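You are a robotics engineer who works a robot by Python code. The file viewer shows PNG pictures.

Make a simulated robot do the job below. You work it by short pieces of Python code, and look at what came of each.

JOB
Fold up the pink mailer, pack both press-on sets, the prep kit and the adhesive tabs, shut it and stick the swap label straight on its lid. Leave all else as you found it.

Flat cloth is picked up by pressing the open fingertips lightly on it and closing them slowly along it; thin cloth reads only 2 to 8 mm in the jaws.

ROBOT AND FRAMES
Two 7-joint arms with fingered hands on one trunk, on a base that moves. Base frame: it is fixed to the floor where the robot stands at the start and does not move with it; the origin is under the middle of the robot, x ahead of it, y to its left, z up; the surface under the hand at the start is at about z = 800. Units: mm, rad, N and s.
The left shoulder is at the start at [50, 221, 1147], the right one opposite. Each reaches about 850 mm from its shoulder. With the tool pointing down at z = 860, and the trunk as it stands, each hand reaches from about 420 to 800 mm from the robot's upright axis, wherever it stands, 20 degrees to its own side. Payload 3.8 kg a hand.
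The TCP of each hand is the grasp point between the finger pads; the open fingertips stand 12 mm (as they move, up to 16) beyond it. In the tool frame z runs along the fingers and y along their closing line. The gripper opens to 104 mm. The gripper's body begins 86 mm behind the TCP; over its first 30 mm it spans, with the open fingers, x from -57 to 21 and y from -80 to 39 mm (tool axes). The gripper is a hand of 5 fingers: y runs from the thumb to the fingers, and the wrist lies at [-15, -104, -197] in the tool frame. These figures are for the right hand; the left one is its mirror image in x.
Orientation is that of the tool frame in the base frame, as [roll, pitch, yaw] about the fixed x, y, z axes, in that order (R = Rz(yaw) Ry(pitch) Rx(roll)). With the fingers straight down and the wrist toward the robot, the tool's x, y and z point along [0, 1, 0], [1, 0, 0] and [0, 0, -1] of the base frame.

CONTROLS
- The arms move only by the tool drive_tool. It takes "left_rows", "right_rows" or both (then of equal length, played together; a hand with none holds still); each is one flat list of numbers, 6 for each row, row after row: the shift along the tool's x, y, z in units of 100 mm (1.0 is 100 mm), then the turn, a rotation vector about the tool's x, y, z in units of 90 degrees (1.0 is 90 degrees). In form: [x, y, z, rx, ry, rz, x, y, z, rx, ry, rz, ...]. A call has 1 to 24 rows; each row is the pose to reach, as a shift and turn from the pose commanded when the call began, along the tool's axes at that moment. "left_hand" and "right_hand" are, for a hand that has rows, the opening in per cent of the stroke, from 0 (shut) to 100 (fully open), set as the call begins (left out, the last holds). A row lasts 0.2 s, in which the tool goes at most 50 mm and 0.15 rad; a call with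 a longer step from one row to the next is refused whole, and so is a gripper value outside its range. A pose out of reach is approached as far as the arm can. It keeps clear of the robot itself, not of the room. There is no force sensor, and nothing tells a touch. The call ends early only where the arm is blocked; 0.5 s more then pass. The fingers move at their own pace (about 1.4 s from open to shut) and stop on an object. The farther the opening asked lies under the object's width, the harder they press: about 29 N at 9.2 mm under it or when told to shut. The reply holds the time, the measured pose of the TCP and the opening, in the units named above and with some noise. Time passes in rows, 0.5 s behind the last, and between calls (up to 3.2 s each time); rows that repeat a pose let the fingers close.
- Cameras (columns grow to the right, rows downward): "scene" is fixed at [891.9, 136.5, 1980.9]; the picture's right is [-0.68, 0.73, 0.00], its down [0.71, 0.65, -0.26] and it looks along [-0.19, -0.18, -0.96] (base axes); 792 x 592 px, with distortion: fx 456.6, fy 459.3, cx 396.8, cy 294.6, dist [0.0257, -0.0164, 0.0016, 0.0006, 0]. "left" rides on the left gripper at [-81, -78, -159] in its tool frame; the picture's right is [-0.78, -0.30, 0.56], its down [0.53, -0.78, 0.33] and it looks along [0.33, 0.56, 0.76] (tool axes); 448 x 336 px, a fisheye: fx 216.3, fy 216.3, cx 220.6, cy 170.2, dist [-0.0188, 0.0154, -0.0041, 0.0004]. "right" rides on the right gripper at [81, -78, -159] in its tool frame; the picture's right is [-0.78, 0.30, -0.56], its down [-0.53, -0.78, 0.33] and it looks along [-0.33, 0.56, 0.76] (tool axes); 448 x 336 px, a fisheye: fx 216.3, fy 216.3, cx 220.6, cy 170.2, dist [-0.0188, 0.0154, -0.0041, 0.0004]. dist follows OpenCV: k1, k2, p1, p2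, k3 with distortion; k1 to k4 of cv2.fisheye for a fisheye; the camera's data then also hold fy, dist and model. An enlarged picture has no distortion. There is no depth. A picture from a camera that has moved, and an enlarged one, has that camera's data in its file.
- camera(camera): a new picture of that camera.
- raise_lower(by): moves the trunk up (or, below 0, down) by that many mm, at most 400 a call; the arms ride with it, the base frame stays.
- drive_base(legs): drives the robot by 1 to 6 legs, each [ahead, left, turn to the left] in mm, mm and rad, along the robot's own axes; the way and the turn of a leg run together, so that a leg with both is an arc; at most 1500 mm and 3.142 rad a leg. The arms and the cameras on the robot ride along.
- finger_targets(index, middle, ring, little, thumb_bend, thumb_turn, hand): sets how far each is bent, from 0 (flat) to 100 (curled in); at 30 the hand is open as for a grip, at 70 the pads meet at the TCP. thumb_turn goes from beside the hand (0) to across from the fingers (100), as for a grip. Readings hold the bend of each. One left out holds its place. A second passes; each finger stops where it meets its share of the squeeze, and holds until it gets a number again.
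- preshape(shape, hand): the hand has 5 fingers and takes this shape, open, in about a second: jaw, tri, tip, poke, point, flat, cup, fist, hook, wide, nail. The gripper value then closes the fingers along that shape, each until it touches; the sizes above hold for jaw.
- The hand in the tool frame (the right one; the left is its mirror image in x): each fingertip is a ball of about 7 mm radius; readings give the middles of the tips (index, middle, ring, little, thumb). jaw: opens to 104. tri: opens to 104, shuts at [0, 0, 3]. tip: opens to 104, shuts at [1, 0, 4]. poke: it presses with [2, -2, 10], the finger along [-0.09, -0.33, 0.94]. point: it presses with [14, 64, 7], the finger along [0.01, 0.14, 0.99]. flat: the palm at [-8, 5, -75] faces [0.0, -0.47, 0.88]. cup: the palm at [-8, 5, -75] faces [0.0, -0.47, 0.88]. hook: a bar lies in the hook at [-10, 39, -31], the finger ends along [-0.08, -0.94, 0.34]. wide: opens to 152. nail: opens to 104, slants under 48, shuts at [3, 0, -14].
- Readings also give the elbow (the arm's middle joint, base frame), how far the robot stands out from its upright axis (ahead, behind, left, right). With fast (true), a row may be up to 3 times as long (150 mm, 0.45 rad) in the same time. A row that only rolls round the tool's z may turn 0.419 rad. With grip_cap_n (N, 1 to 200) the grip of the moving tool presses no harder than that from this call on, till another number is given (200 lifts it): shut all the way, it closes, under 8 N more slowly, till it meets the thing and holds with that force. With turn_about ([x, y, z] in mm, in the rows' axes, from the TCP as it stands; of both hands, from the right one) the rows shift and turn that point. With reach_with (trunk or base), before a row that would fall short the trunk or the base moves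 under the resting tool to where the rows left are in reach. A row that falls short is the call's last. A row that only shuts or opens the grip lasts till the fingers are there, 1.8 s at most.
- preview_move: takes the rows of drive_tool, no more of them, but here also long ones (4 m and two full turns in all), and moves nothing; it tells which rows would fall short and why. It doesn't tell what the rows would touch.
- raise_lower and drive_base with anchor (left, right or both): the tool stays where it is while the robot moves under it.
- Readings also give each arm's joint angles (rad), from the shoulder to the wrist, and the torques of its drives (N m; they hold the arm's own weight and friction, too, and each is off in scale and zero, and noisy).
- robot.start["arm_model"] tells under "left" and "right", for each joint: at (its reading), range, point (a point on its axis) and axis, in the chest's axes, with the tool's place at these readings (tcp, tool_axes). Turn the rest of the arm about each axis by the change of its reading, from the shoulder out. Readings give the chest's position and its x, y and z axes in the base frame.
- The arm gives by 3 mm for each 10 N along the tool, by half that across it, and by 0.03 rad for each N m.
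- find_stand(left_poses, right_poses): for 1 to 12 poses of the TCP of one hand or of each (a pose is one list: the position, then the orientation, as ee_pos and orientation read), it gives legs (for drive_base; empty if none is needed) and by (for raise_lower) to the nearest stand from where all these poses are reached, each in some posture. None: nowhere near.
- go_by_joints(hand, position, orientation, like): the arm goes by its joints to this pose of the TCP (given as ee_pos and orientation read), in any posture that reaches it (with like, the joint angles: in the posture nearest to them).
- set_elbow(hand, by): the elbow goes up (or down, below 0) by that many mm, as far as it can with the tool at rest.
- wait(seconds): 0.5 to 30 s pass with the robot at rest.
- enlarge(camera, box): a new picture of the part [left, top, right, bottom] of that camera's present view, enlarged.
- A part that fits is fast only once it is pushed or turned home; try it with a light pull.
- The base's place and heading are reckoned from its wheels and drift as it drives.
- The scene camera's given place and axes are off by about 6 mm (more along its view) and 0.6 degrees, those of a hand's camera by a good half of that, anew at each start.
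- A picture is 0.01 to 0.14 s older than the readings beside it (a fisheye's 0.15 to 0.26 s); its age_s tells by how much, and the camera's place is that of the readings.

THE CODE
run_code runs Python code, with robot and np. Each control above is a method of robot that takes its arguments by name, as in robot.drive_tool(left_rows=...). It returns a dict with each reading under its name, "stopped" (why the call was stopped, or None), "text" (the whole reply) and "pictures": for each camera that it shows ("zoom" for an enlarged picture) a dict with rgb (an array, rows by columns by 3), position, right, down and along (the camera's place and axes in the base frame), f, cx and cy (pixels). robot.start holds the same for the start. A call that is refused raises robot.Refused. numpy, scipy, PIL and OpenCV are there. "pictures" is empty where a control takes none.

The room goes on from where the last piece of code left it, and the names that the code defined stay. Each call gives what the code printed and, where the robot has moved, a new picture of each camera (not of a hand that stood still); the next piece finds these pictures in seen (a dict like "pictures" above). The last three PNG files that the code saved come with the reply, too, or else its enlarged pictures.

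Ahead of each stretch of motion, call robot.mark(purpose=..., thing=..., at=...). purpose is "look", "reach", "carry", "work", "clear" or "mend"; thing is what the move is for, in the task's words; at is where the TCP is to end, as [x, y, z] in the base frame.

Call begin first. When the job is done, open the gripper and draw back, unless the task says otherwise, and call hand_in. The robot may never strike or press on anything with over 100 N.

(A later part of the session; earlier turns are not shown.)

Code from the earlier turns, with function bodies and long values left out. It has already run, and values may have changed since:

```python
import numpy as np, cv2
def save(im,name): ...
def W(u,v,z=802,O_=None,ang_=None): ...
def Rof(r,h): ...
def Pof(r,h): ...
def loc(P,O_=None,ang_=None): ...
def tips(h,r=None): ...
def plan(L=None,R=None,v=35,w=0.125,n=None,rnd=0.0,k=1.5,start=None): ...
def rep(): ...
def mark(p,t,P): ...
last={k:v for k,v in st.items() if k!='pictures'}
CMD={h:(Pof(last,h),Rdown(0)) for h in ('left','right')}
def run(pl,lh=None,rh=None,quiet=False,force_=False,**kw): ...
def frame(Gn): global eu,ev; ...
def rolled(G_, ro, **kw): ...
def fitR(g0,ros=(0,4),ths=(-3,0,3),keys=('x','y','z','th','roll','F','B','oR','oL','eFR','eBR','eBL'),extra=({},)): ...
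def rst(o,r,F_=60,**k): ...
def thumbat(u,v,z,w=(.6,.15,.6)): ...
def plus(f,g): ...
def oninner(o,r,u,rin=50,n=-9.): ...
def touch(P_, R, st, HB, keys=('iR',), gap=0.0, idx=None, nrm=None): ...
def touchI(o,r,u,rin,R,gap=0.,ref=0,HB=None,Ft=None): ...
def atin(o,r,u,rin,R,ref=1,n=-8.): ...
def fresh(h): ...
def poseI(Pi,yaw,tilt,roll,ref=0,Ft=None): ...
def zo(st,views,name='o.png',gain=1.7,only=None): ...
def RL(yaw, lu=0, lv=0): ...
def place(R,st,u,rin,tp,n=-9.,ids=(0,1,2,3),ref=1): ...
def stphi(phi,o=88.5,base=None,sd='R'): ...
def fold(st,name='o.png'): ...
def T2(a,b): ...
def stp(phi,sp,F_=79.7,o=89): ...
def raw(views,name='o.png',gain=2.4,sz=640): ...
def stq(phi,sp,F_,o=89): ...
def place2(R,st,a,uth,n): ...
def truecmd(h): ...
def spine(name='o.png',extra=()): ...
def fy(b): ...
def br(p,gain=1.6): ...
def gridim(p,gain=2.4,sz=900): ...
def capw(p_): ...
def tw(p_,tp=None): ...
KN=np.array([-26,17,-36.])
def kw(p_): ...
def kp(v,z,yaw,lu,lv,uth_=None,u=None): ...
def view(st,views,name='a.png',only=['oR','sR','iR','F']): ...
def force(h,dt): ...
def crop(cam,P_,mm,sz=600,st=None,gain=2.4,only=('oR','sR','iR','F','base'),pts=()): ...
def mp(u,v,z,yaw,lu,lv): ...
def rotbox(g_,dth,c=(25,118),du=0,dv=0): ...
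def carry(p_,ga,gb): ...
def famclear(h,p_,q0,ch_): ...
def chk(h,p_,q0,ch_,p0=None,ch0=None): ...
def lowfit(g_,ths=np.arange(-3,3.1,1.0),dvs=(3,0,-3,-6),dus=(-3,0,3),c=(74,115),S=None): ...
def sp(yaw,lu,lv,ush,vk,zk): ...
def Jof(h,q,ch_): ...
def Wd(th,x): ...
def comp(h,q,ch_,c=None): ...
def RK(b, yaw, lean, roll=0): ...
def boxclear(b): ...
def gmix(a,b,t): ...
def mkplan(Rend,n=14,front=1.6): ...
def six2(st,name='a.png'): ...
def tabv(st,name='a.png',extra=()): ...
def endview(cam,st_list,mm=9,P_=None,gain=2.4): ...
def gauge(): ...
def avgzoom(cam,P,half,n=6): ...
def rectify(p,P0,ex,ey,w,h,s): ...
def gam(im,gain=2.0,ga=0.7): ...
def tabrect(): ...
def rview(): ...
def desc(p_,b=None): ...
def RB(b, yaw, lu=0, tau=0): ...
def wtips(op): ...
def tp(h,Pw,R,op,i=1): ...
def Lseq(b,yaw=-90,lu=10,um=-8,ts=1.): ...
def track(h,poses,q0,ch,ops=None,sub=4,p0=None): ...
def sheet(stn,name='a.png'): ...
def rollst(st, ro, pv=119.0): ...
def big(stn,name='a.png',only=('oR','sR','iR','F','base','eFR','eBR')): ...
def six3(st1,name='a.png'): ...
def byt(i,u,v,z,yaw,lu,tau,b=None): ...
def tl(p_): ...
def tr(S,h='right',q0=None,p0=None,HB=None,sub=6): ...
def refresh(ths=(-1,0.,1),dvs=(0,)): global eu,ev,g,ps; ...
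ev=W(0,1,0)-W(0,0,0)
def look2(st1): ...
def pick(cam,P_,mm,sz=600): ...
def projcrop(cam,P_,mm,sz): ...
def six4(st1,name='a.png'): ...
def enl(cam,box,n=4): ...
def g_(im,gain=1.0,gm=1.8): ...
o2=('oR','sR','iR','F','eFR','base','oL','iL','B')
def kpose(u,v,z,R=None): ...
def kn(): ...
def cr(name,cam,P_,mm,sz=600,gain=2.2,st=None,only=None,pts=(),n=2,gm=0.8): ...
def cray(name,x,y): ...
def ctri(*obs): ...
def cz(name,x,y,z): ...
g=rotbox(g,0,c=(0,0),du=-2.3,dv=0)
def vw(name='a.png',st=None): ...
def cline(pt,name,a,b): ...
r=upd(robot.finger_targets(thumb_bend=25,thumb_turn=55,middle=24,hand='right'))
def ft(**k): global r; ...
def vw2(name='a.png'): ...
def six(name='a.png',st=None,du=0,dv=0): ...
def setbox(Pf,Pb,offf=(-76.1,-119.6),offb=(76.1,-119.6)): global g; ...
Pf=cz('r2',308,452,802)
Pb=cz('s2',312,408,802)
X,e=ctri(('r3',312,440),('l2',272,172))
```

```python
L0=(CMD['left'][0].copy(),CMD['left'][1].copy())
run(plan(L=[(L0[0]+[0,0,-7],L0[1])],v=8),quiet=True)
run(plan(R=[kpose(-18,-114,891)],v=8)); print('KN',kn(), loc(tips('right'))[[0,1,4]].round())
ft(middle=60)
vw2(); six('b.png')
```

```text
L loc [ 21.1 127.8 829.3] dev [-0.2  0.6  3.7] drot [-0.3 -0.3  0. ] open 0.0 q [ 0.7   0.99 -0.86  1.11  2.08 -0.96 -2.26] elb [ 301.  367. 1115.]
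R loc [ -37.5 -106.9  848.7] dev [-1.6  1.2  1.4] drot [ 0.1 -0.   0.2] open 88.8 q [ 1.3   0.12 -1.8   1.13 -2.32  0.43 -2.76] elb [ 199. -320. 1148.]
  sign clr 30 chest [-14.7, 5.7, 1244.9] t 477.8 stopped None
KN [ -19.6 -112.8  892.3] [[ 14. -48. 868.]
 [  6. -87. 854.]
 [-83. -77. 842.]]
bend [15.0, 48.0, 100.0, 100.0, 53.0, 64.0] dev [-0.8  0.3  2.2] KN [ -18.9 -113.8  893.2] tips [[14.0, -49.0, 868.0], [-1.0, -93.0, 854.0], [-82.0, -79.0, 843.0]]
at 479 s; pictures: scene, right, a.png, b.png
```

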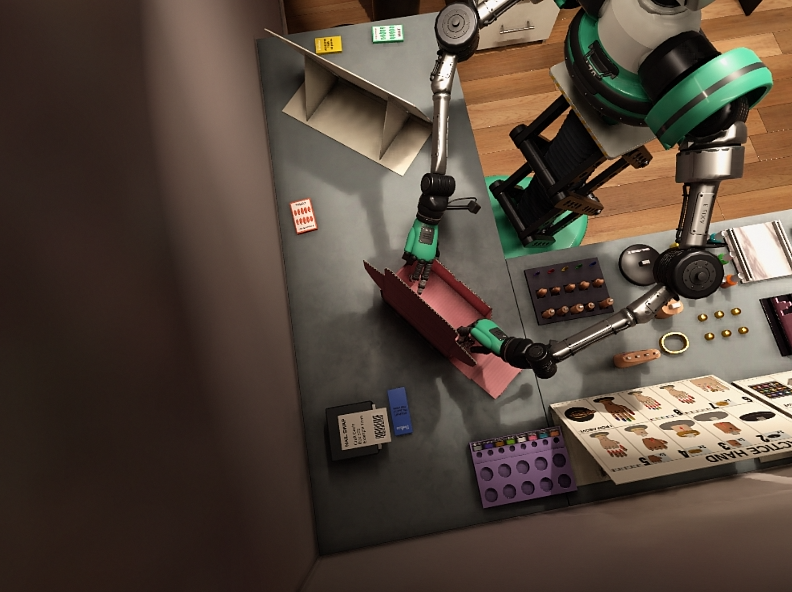

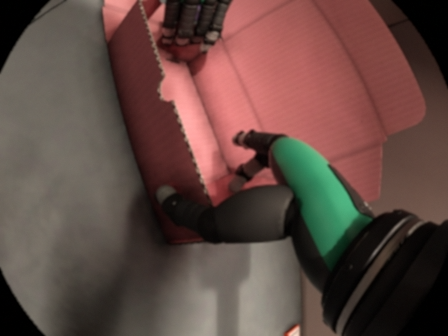

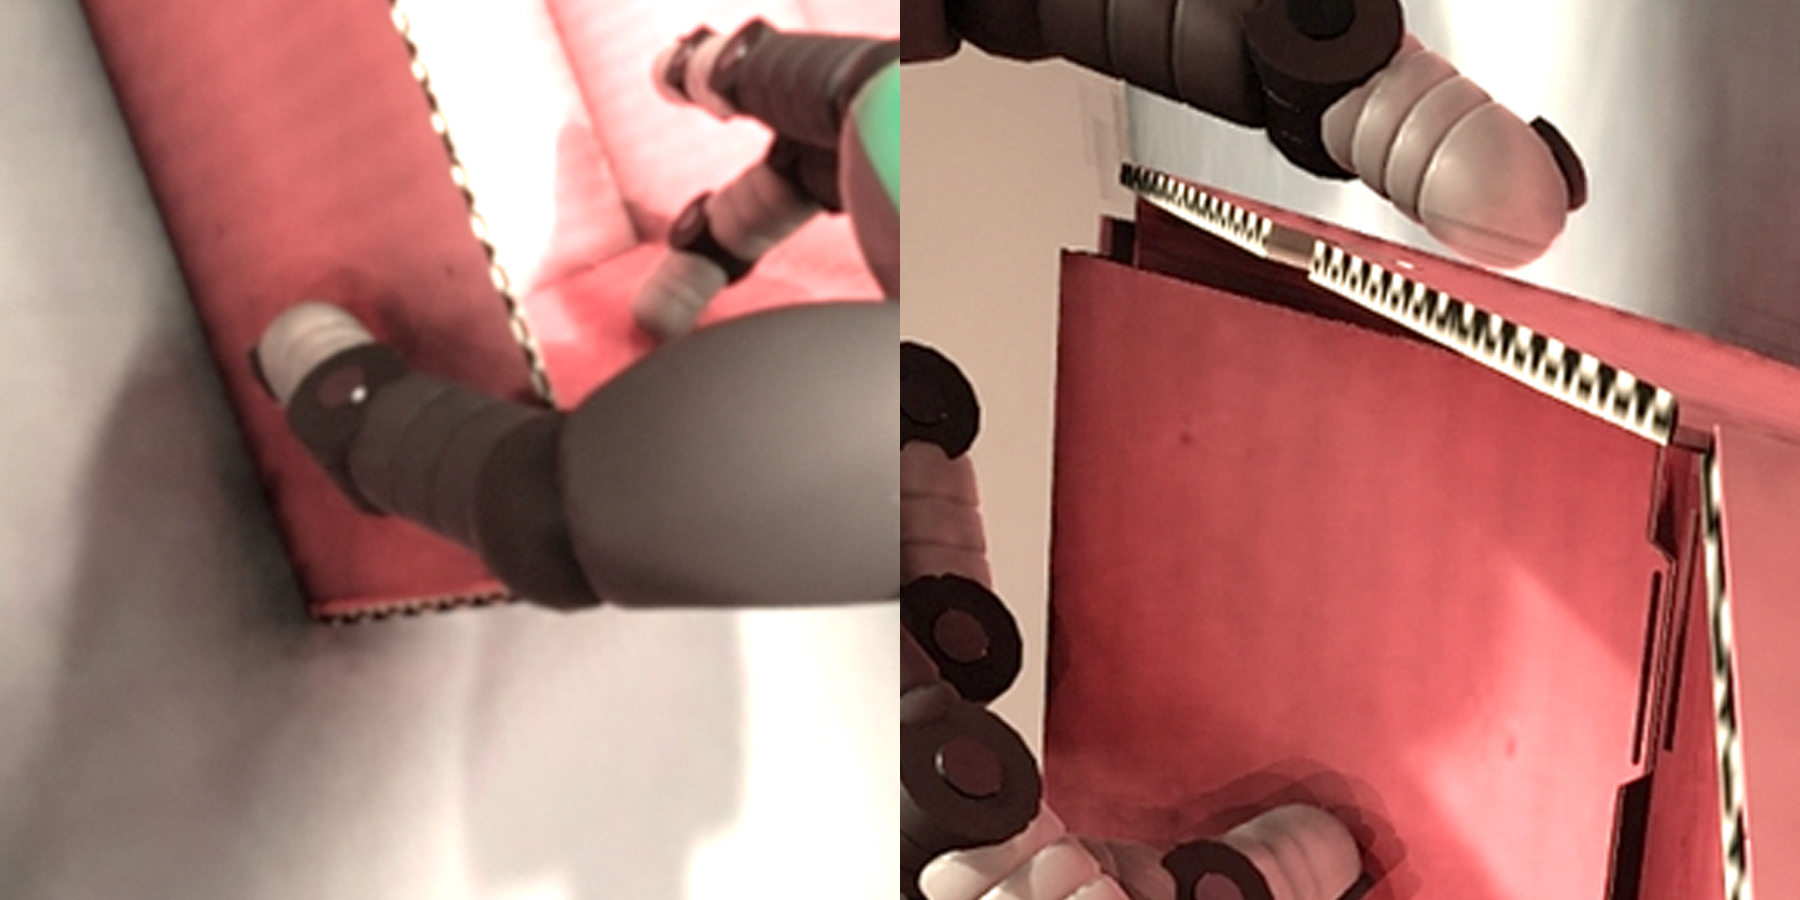

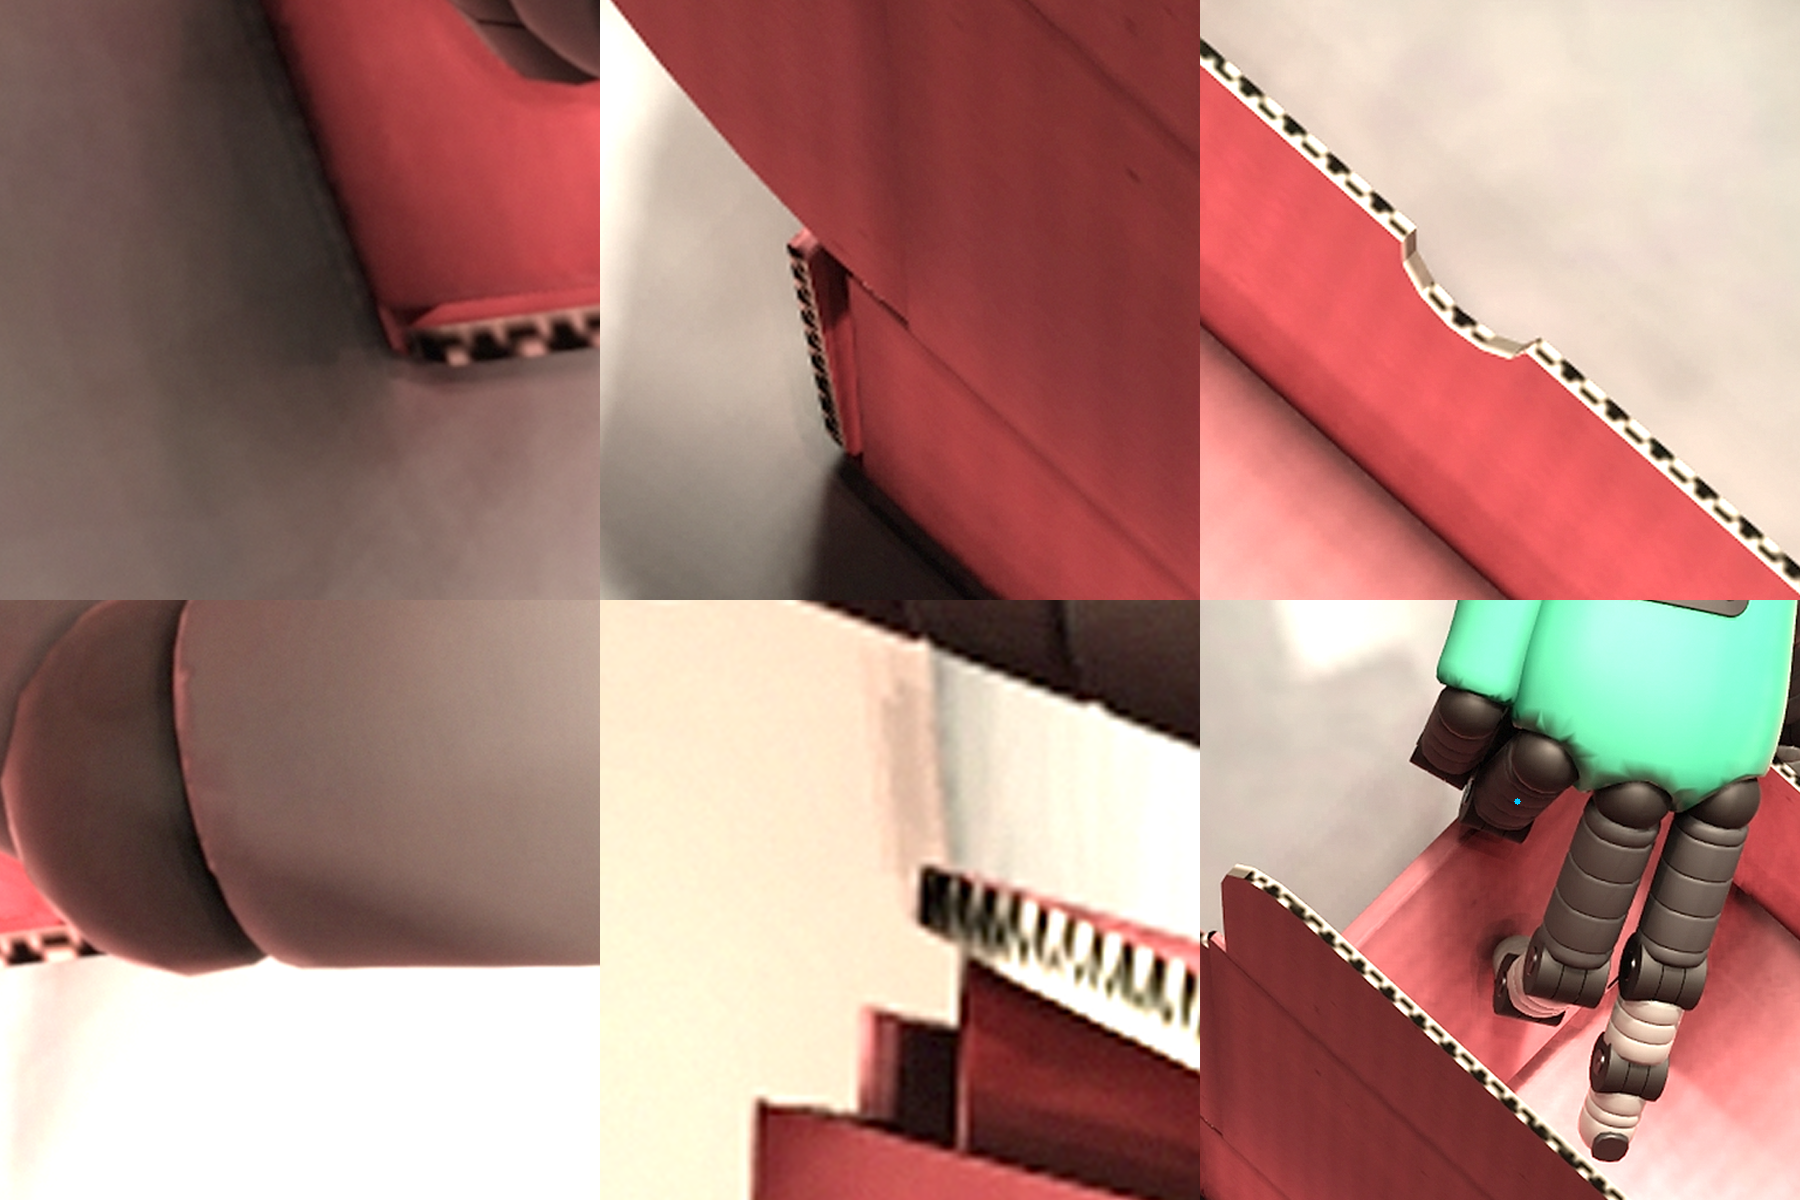

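```python
Pf=cz('r2',397,352,802); Pb=cz('s2',255,455,802); print(loc(Pf).round(1),loc(Pb).round(1))
setbox(Pf,Pb)
print('notch',loc(cz('s3',208,228,876)).round(1),loc(cz('s3',333,345,876)).round(1))
print('outer top back',loc(cz('s2',190,245,877)).round(1))
print('ridge line scene',loc(cz('s4',150,345,881.5)).round(1),loc(cz('s4',255,238,881.5)).round(1))
for nm,xy in (('peak',(158,500)),('outer top',(262,405))):
    o,d=cray('l2',*xy); t=(W(0,-118,0)-o)@ev/(d@ev); print(nm,loc(o+d*t).round(1))
print('KN',kn(),loc(tips('right'))[[0,1,4]].round()); rep()
```

```text
[ -67.5 -122.7  802. ] [  82.2 -119.9  802. ]
len 149.8 dth 1.09 centre moved [ 5.1 -1.7]
notch [-79.2 -12.2 876. ] [-78.3  10.5 876. ]
outer top back [  76.8 -123.3  877. ]
ridge line scene [  22.6 -118.5  881.5] [ -12.9 -118.5  881.5]
peak [ -72.4 -118.   881.2]
outer top [ -76.9 -118.   877.2]
KN [ -26.1 -111.5  893.2] [[  8. -48. 868.]
 [ -8. -92. 854.]
 [-88. -75. 843.]]
L loc [ 20.7 128.5 830.1] dev [ 2.  -0.1  4.5] drot [-0.3 -0.3  0. ] open 0.0 q [ 0.7   0.99 -0.86  1.11  2.08 -0.96 -2.25] elb [ 301.  367. 1115.]
R loc [ -43.8 -105.3  849.5] dev [-0.8  0.3  2.2] drot [ 0. -0.  0.] open 88.7 q [ 1.3   0.12 -1.8   1.13 -2.32  0.43 -2.76] elb [ 199. -320. 1148.]
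  sign clr 29 chest [-14.5, 5.4, 1244.9] t 479.2 stopped None
at 479 s; pictures: none, as the robot has not moved
```

```python
print(kw(CMD['right']).round(1))
run(plan(R=[kpose(-25.5,-117,889),kpose(-27,-116.5,882)],v=6),quiet=True); print('KN',kn())
run(plan(L=[(L0[0]+[0,0,1],L0[1])],v=8)); print('KN',kn(), loc(tips('right'))[[0,1,4]].round(), r['right_bend'])
vw2(); six('b.png')
```

```text
[ -25.2 -111.8  891. ]
KN [ -27.1 -119.1  884.3]
L loc [ 18.8 129.3 834.3] dev [0.1 0.7 0.7] drot [-0.2  0.2  0.1] open 0.0 q [ 0.7   0.99 -0.86  1.12  2.08 -0.97 -2.24] elb [ 301.  370. 1115.]
R loc [ -45.2 -112.6  839.8] dev [-0.4 -2.3  1.5] drot [ 0.1 -0.2 -0.1] open 88.5 q [ 1.29  0.13 -1.8   1.12 -2.34  0.42 -2.75] elb [ 200. -324. 1140.]
  sign clr 27 chest [-13.8, 5.9, 1245.6] t 481.5 stopped None
KN [ -27.5 -119.   883.5] [[   7.  -55.  859.]
 [ -12. -101.  845.]
 [ -89.  -81.  833.]] [15.0, 48.0, 100.0, 100.0, 53.0, 64.0]
at 482 s; pictures: scene, right, left, a.png, b.png
```

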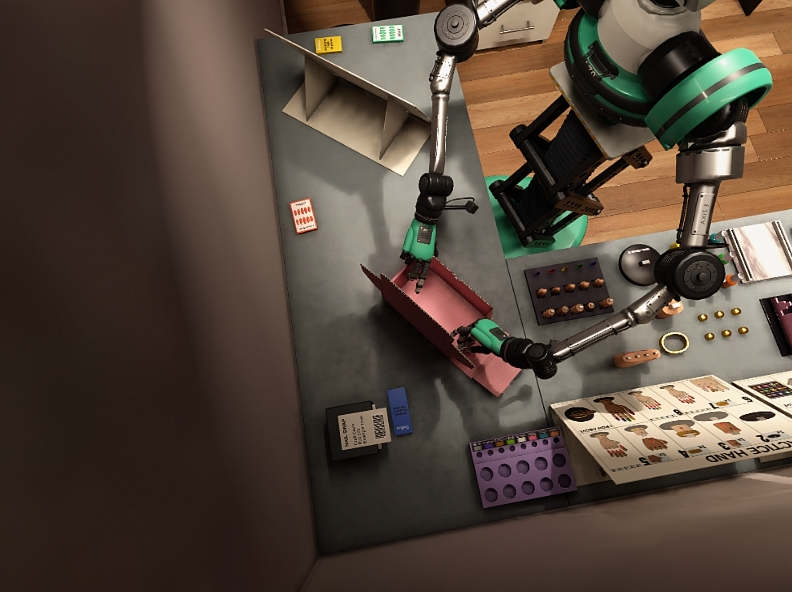

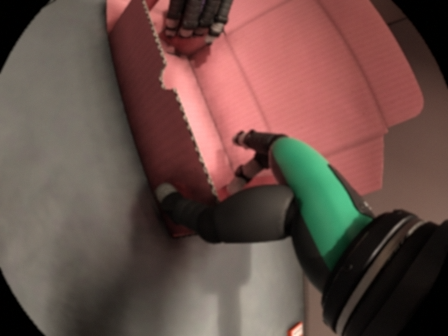

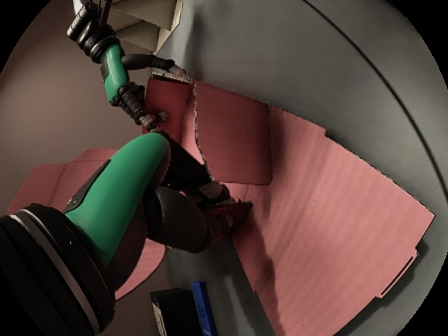

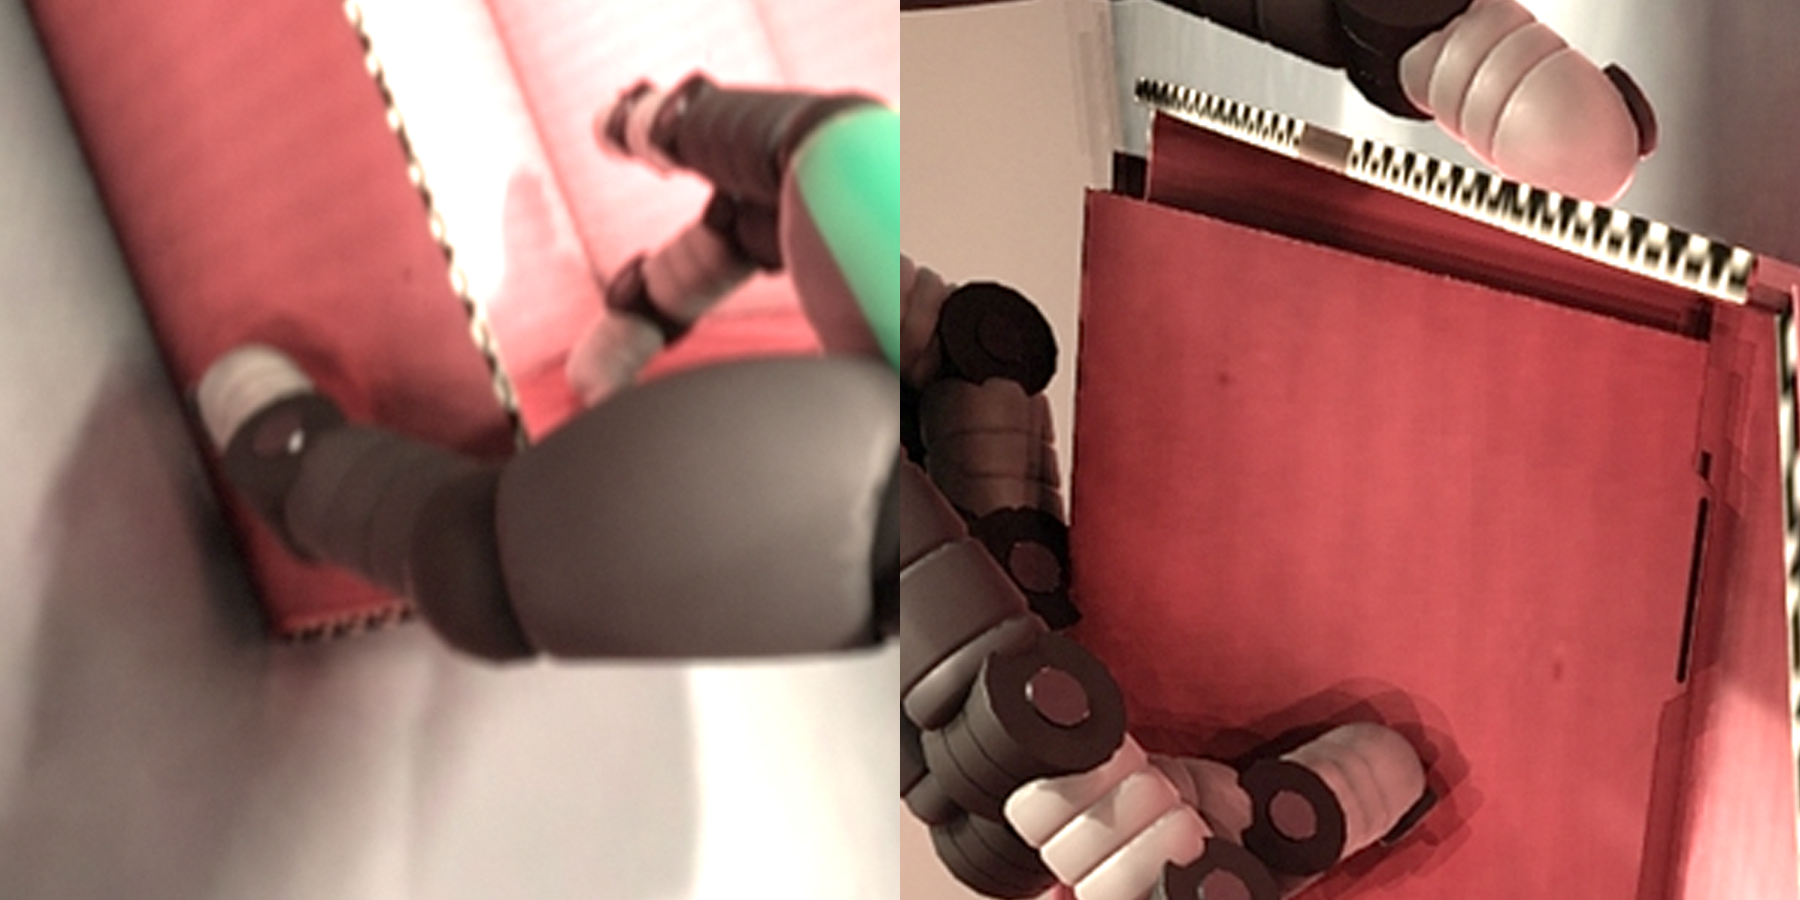

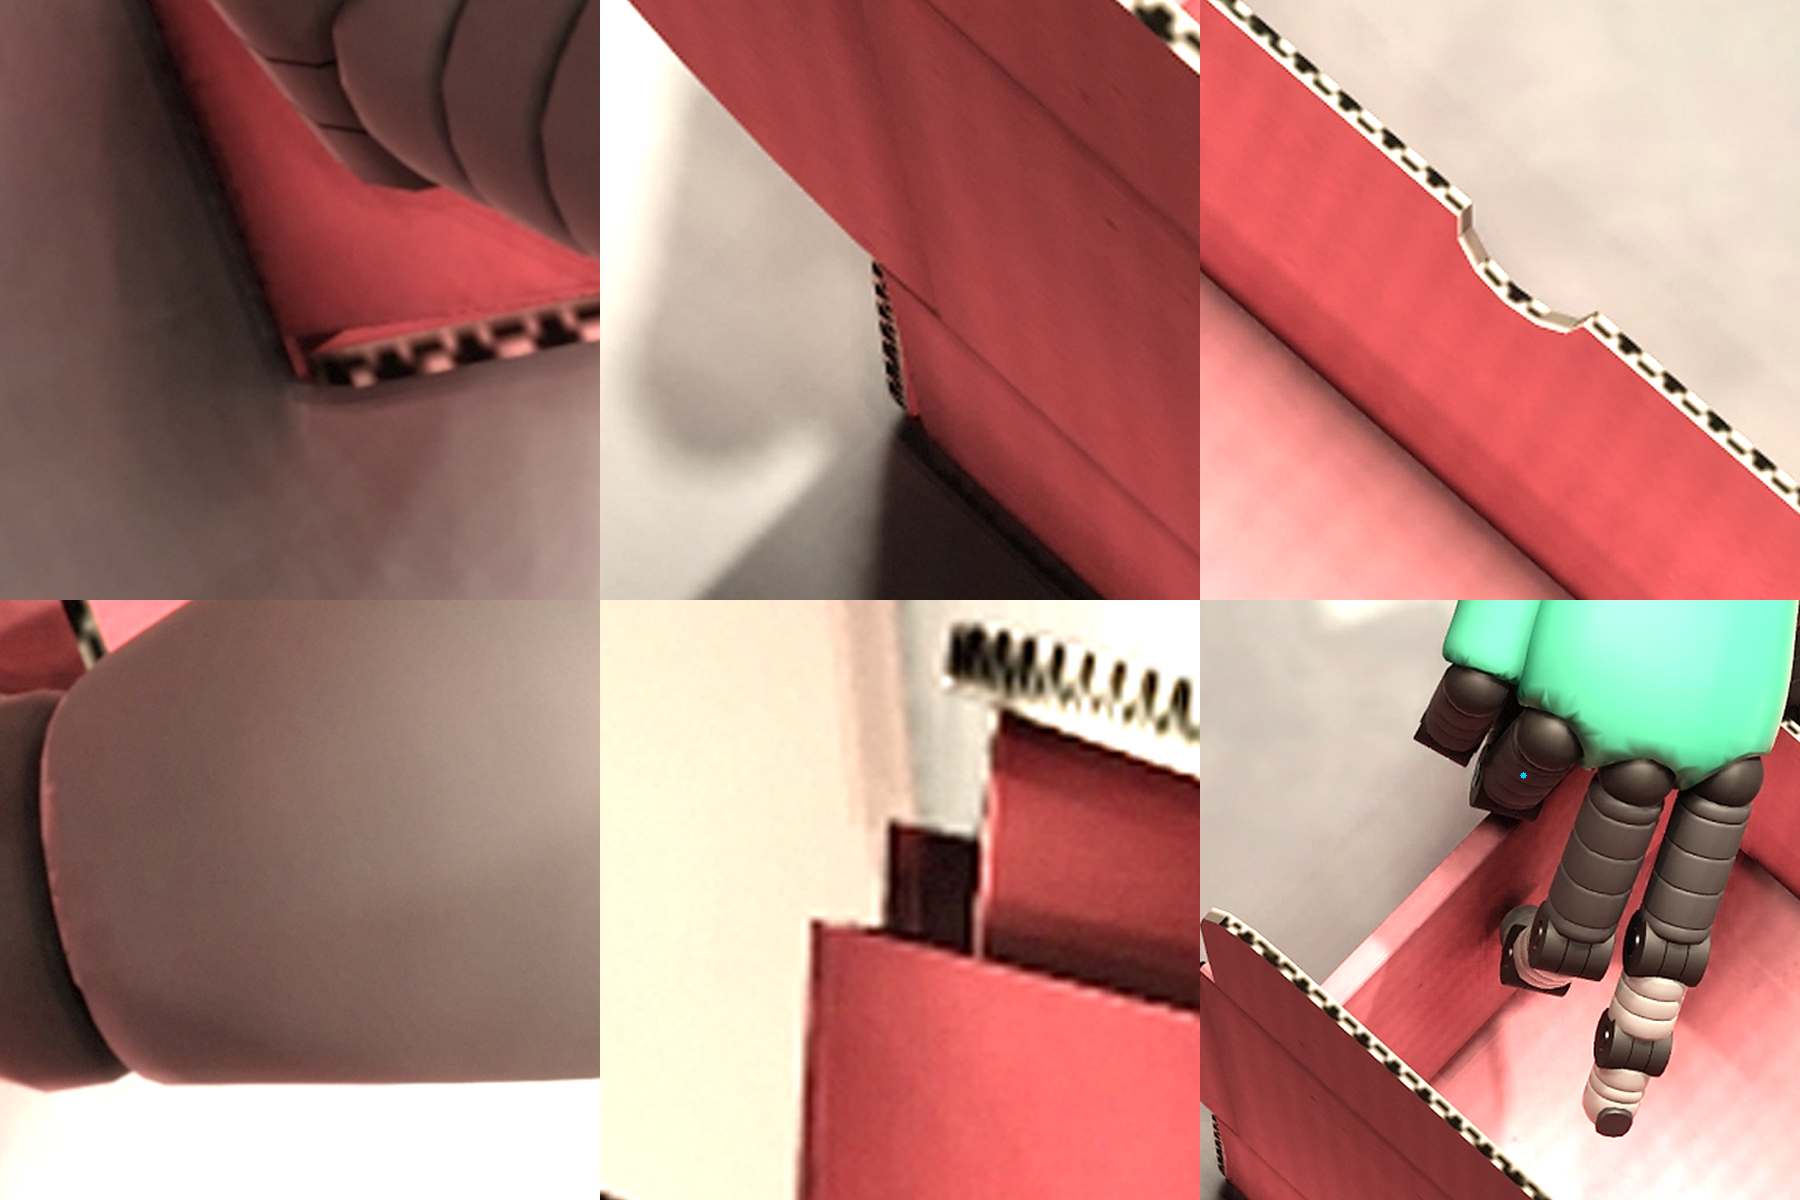

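```python
run(plan(R=[kpose(-28,-114.5,880)],v=5),quiet=True); print('KN',kn())
ft(thumb_bend=66)
ft(middle=62)
def vw3(name='a.png'):
    ims=[cr('l1','left',W(-35,-112,845),50,sz=900),cr('l3','left',W(-38,-112,805),22,sz=900,gain=2.8,n=4)]
    save(np.hstack(ims),name)
vw3(); six('b.png')
```

```text
KN [ -27.4 -118.5  883.1]
bend [15.0, 55.0, 100.0, 100.0, 47.0, 68.0] dev [ 0.7 -2.1  3.8] KN [ -27.5 -116.8  883.8] tips [[7.0, -53.0, 859.0], [-17.0, -103.0, 843.0], [-85.0, -82.0, 832.0]]
bend [15.0, 57.0, 100.0, 100.0, 50.0, 65.0] dev [ 0.7 -2.   3.7] KN [ -27.6 -116.6  883.8] tips [[7.0, -53.0, 859.0], [-20.0, -105.0, 842.0], [-86.0, -79.0, 832.0]]
at 485 s; pictures: scene, a.png, b.png
```

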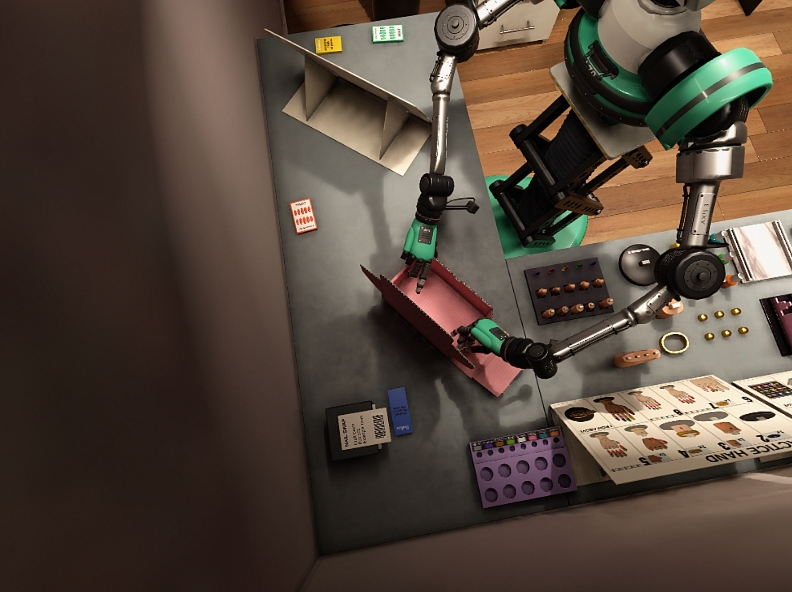

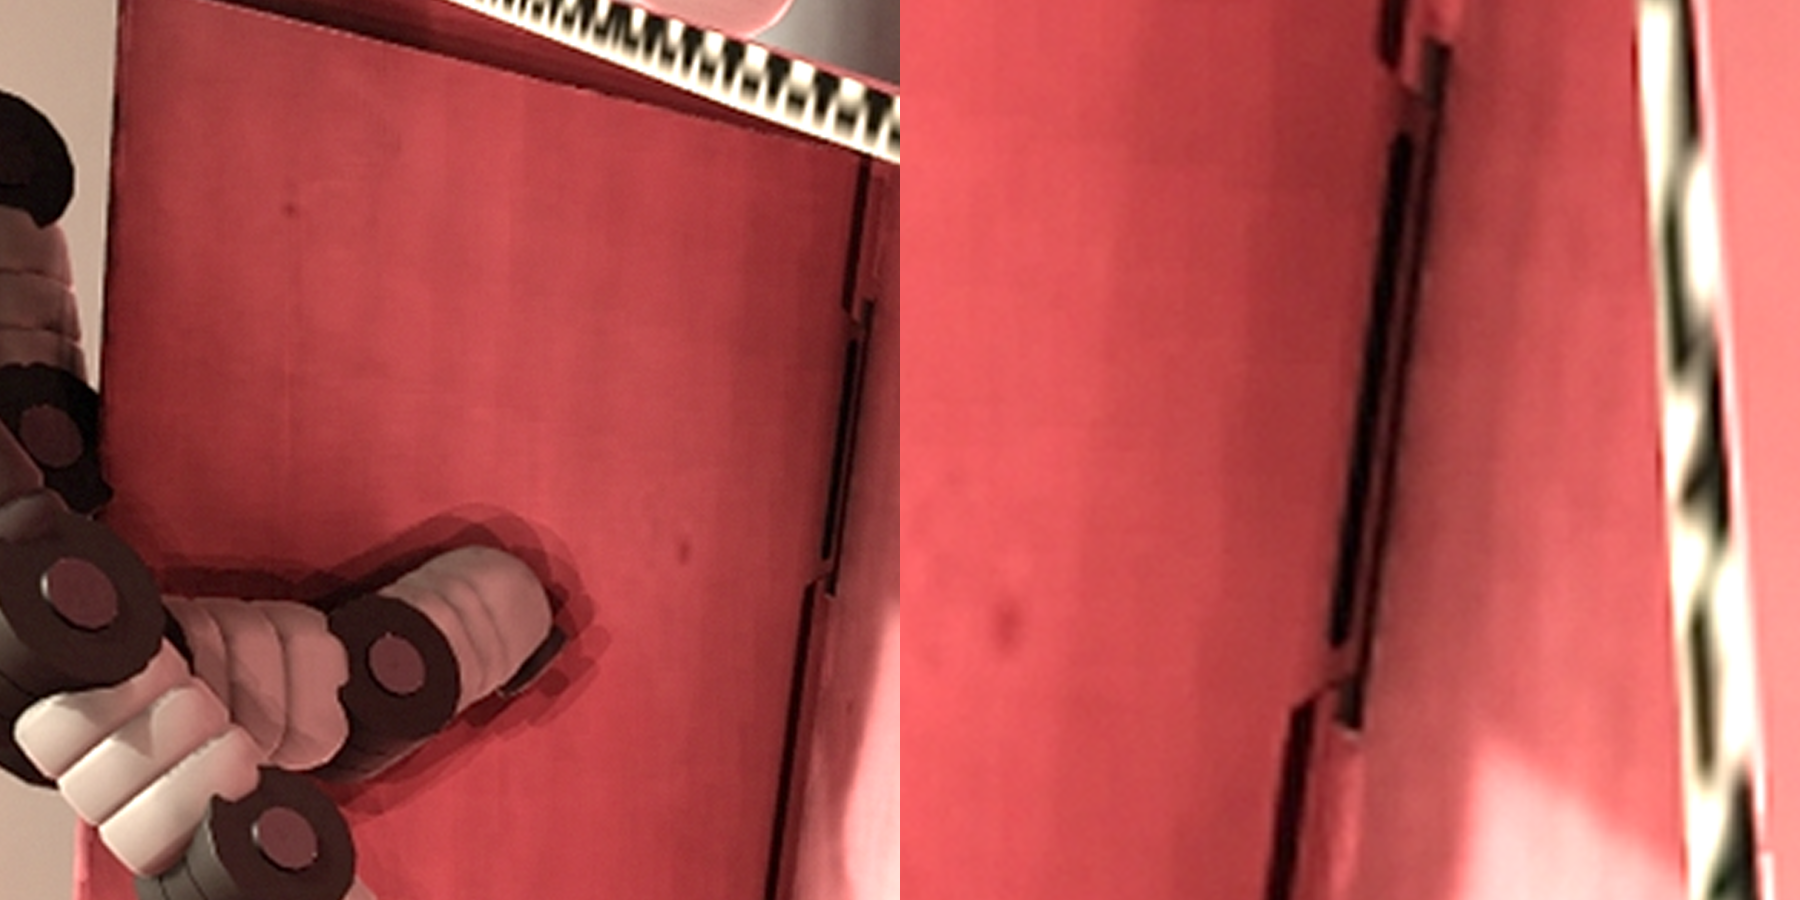

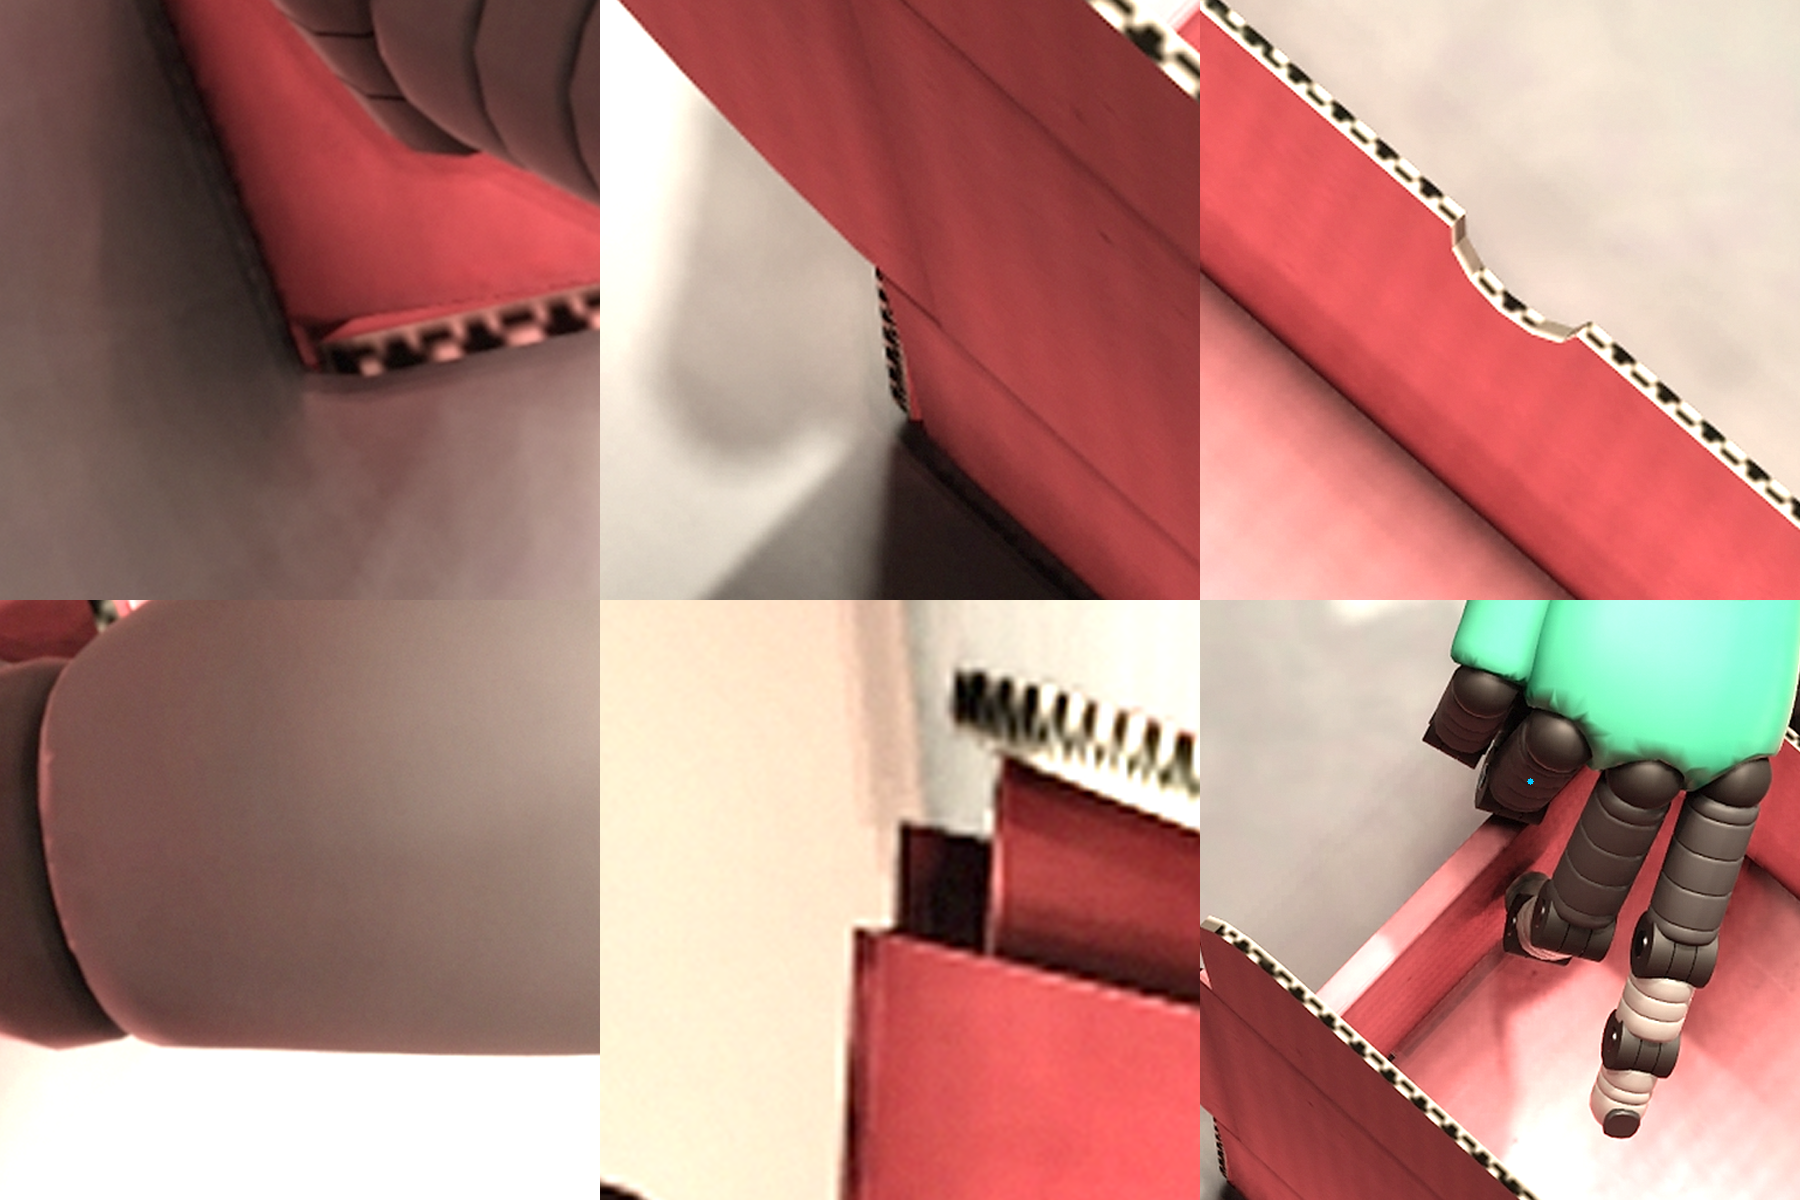

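```python
def vw4(name='a.png'):
    ims=[cr('l2','left',W(-74,-116,876),15,gain=3.5),cr('l3','left',W(-45,-112,805),12,gain=2.8,n=4),cr('s4','scene',W(-5,-105,870),70,gain=2,pts=[Pof(last,'right')+Rof(last,'right')@KN])]
    save(np.hstack(ims),name)
vw4('b.png')
ft(thumb_bend=73,thumb_turn=69)
vw4()
```

```text
bend [15.0, 57.0, 100.0, 100.0, 50.0, 68.0] dev [ 0.4 -1.9  2.1] KN [ -27.8 -116.7  882.1] tips [[7.0, -53.0, 858.0], [-20.0, -105.0, 839.0], [-85.0, -82.0, 830.0]]
at 486 s; pictures: scene, b.png, a.png
```

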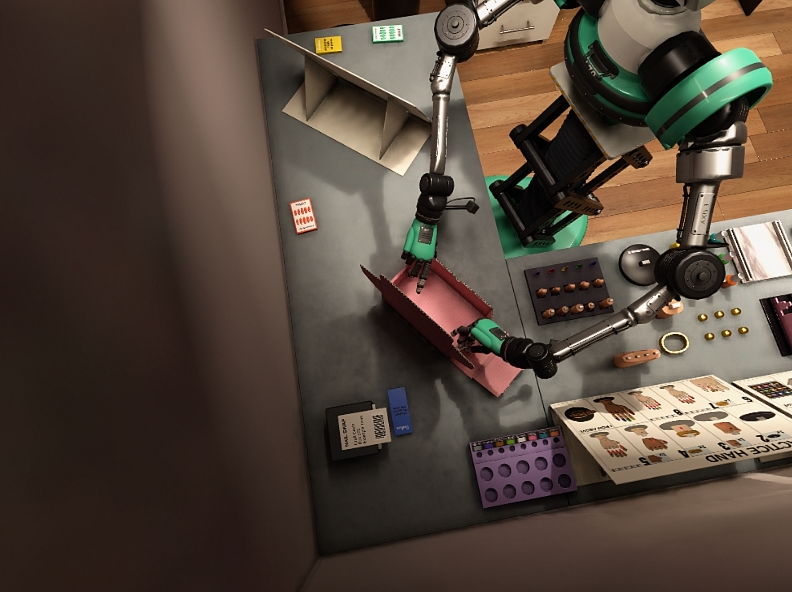

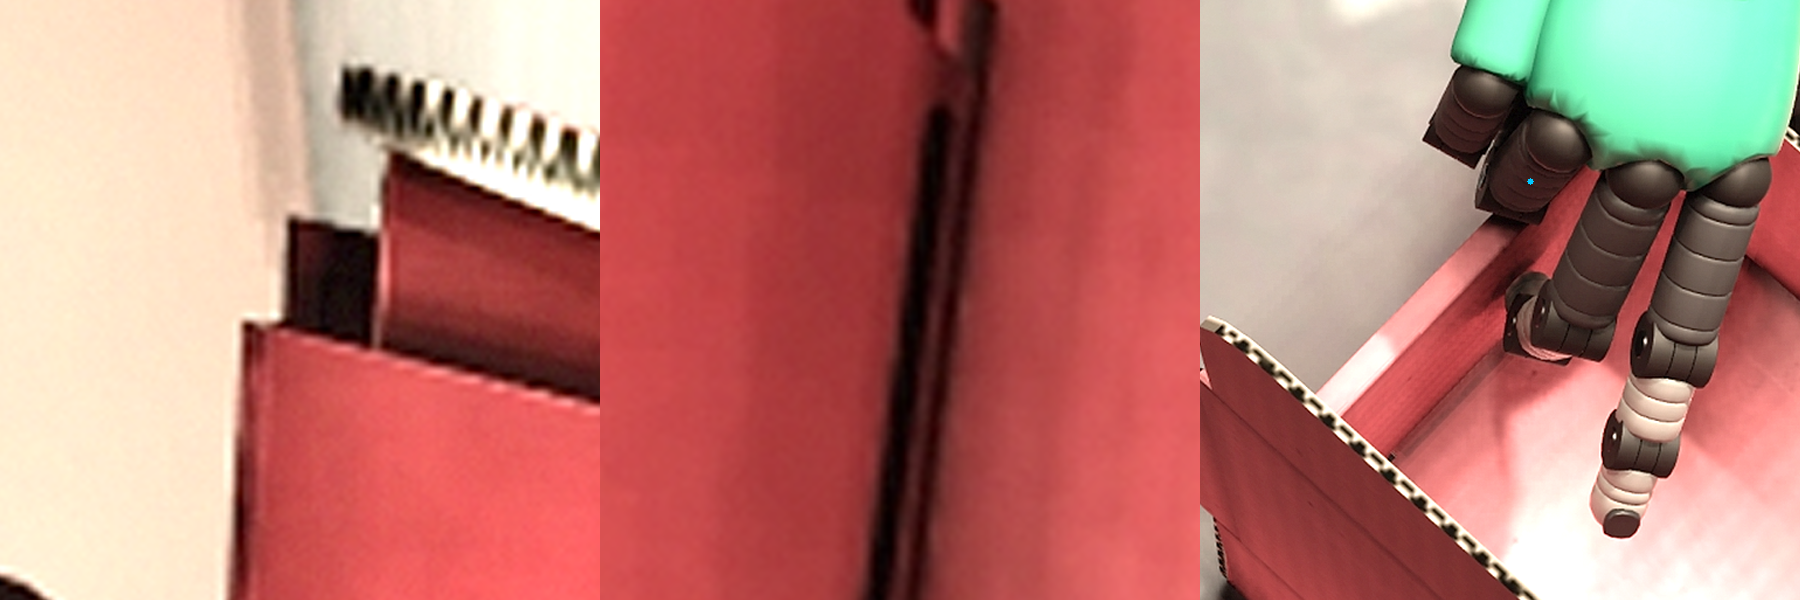

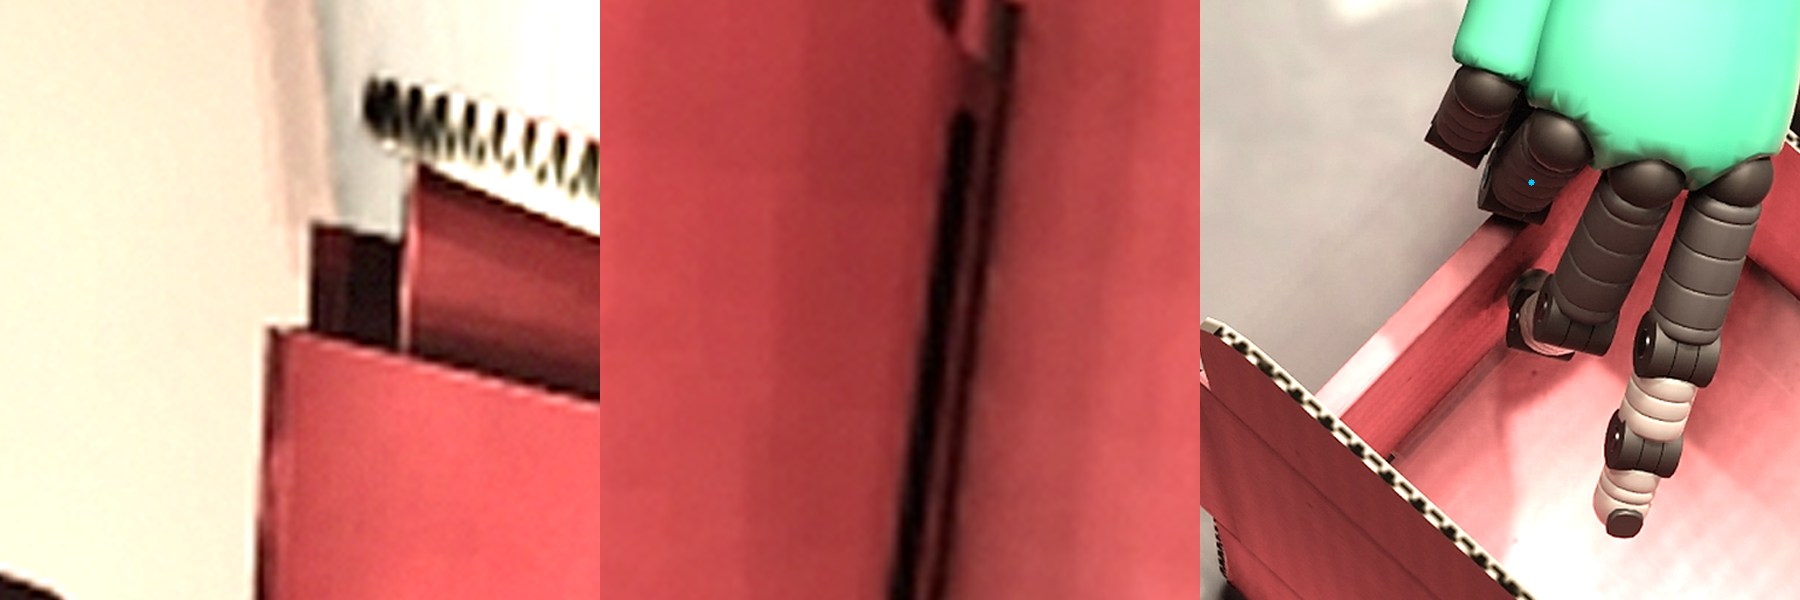

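```python
ft(middle=53)
vw4()
```

```text
bend [15.0, 50.0, 100.0, 100.0, 66.0, 73.0] dev [-0.3 -0.6  4.2] KN [ -28.4 -115.3  884.2] tips [[6.0, -52.0, 860.0], [-12.0, -100.0, 842.0], [-83.0, -85.0, 830.0]]
at 488 s; pictures: scene, a.png
```

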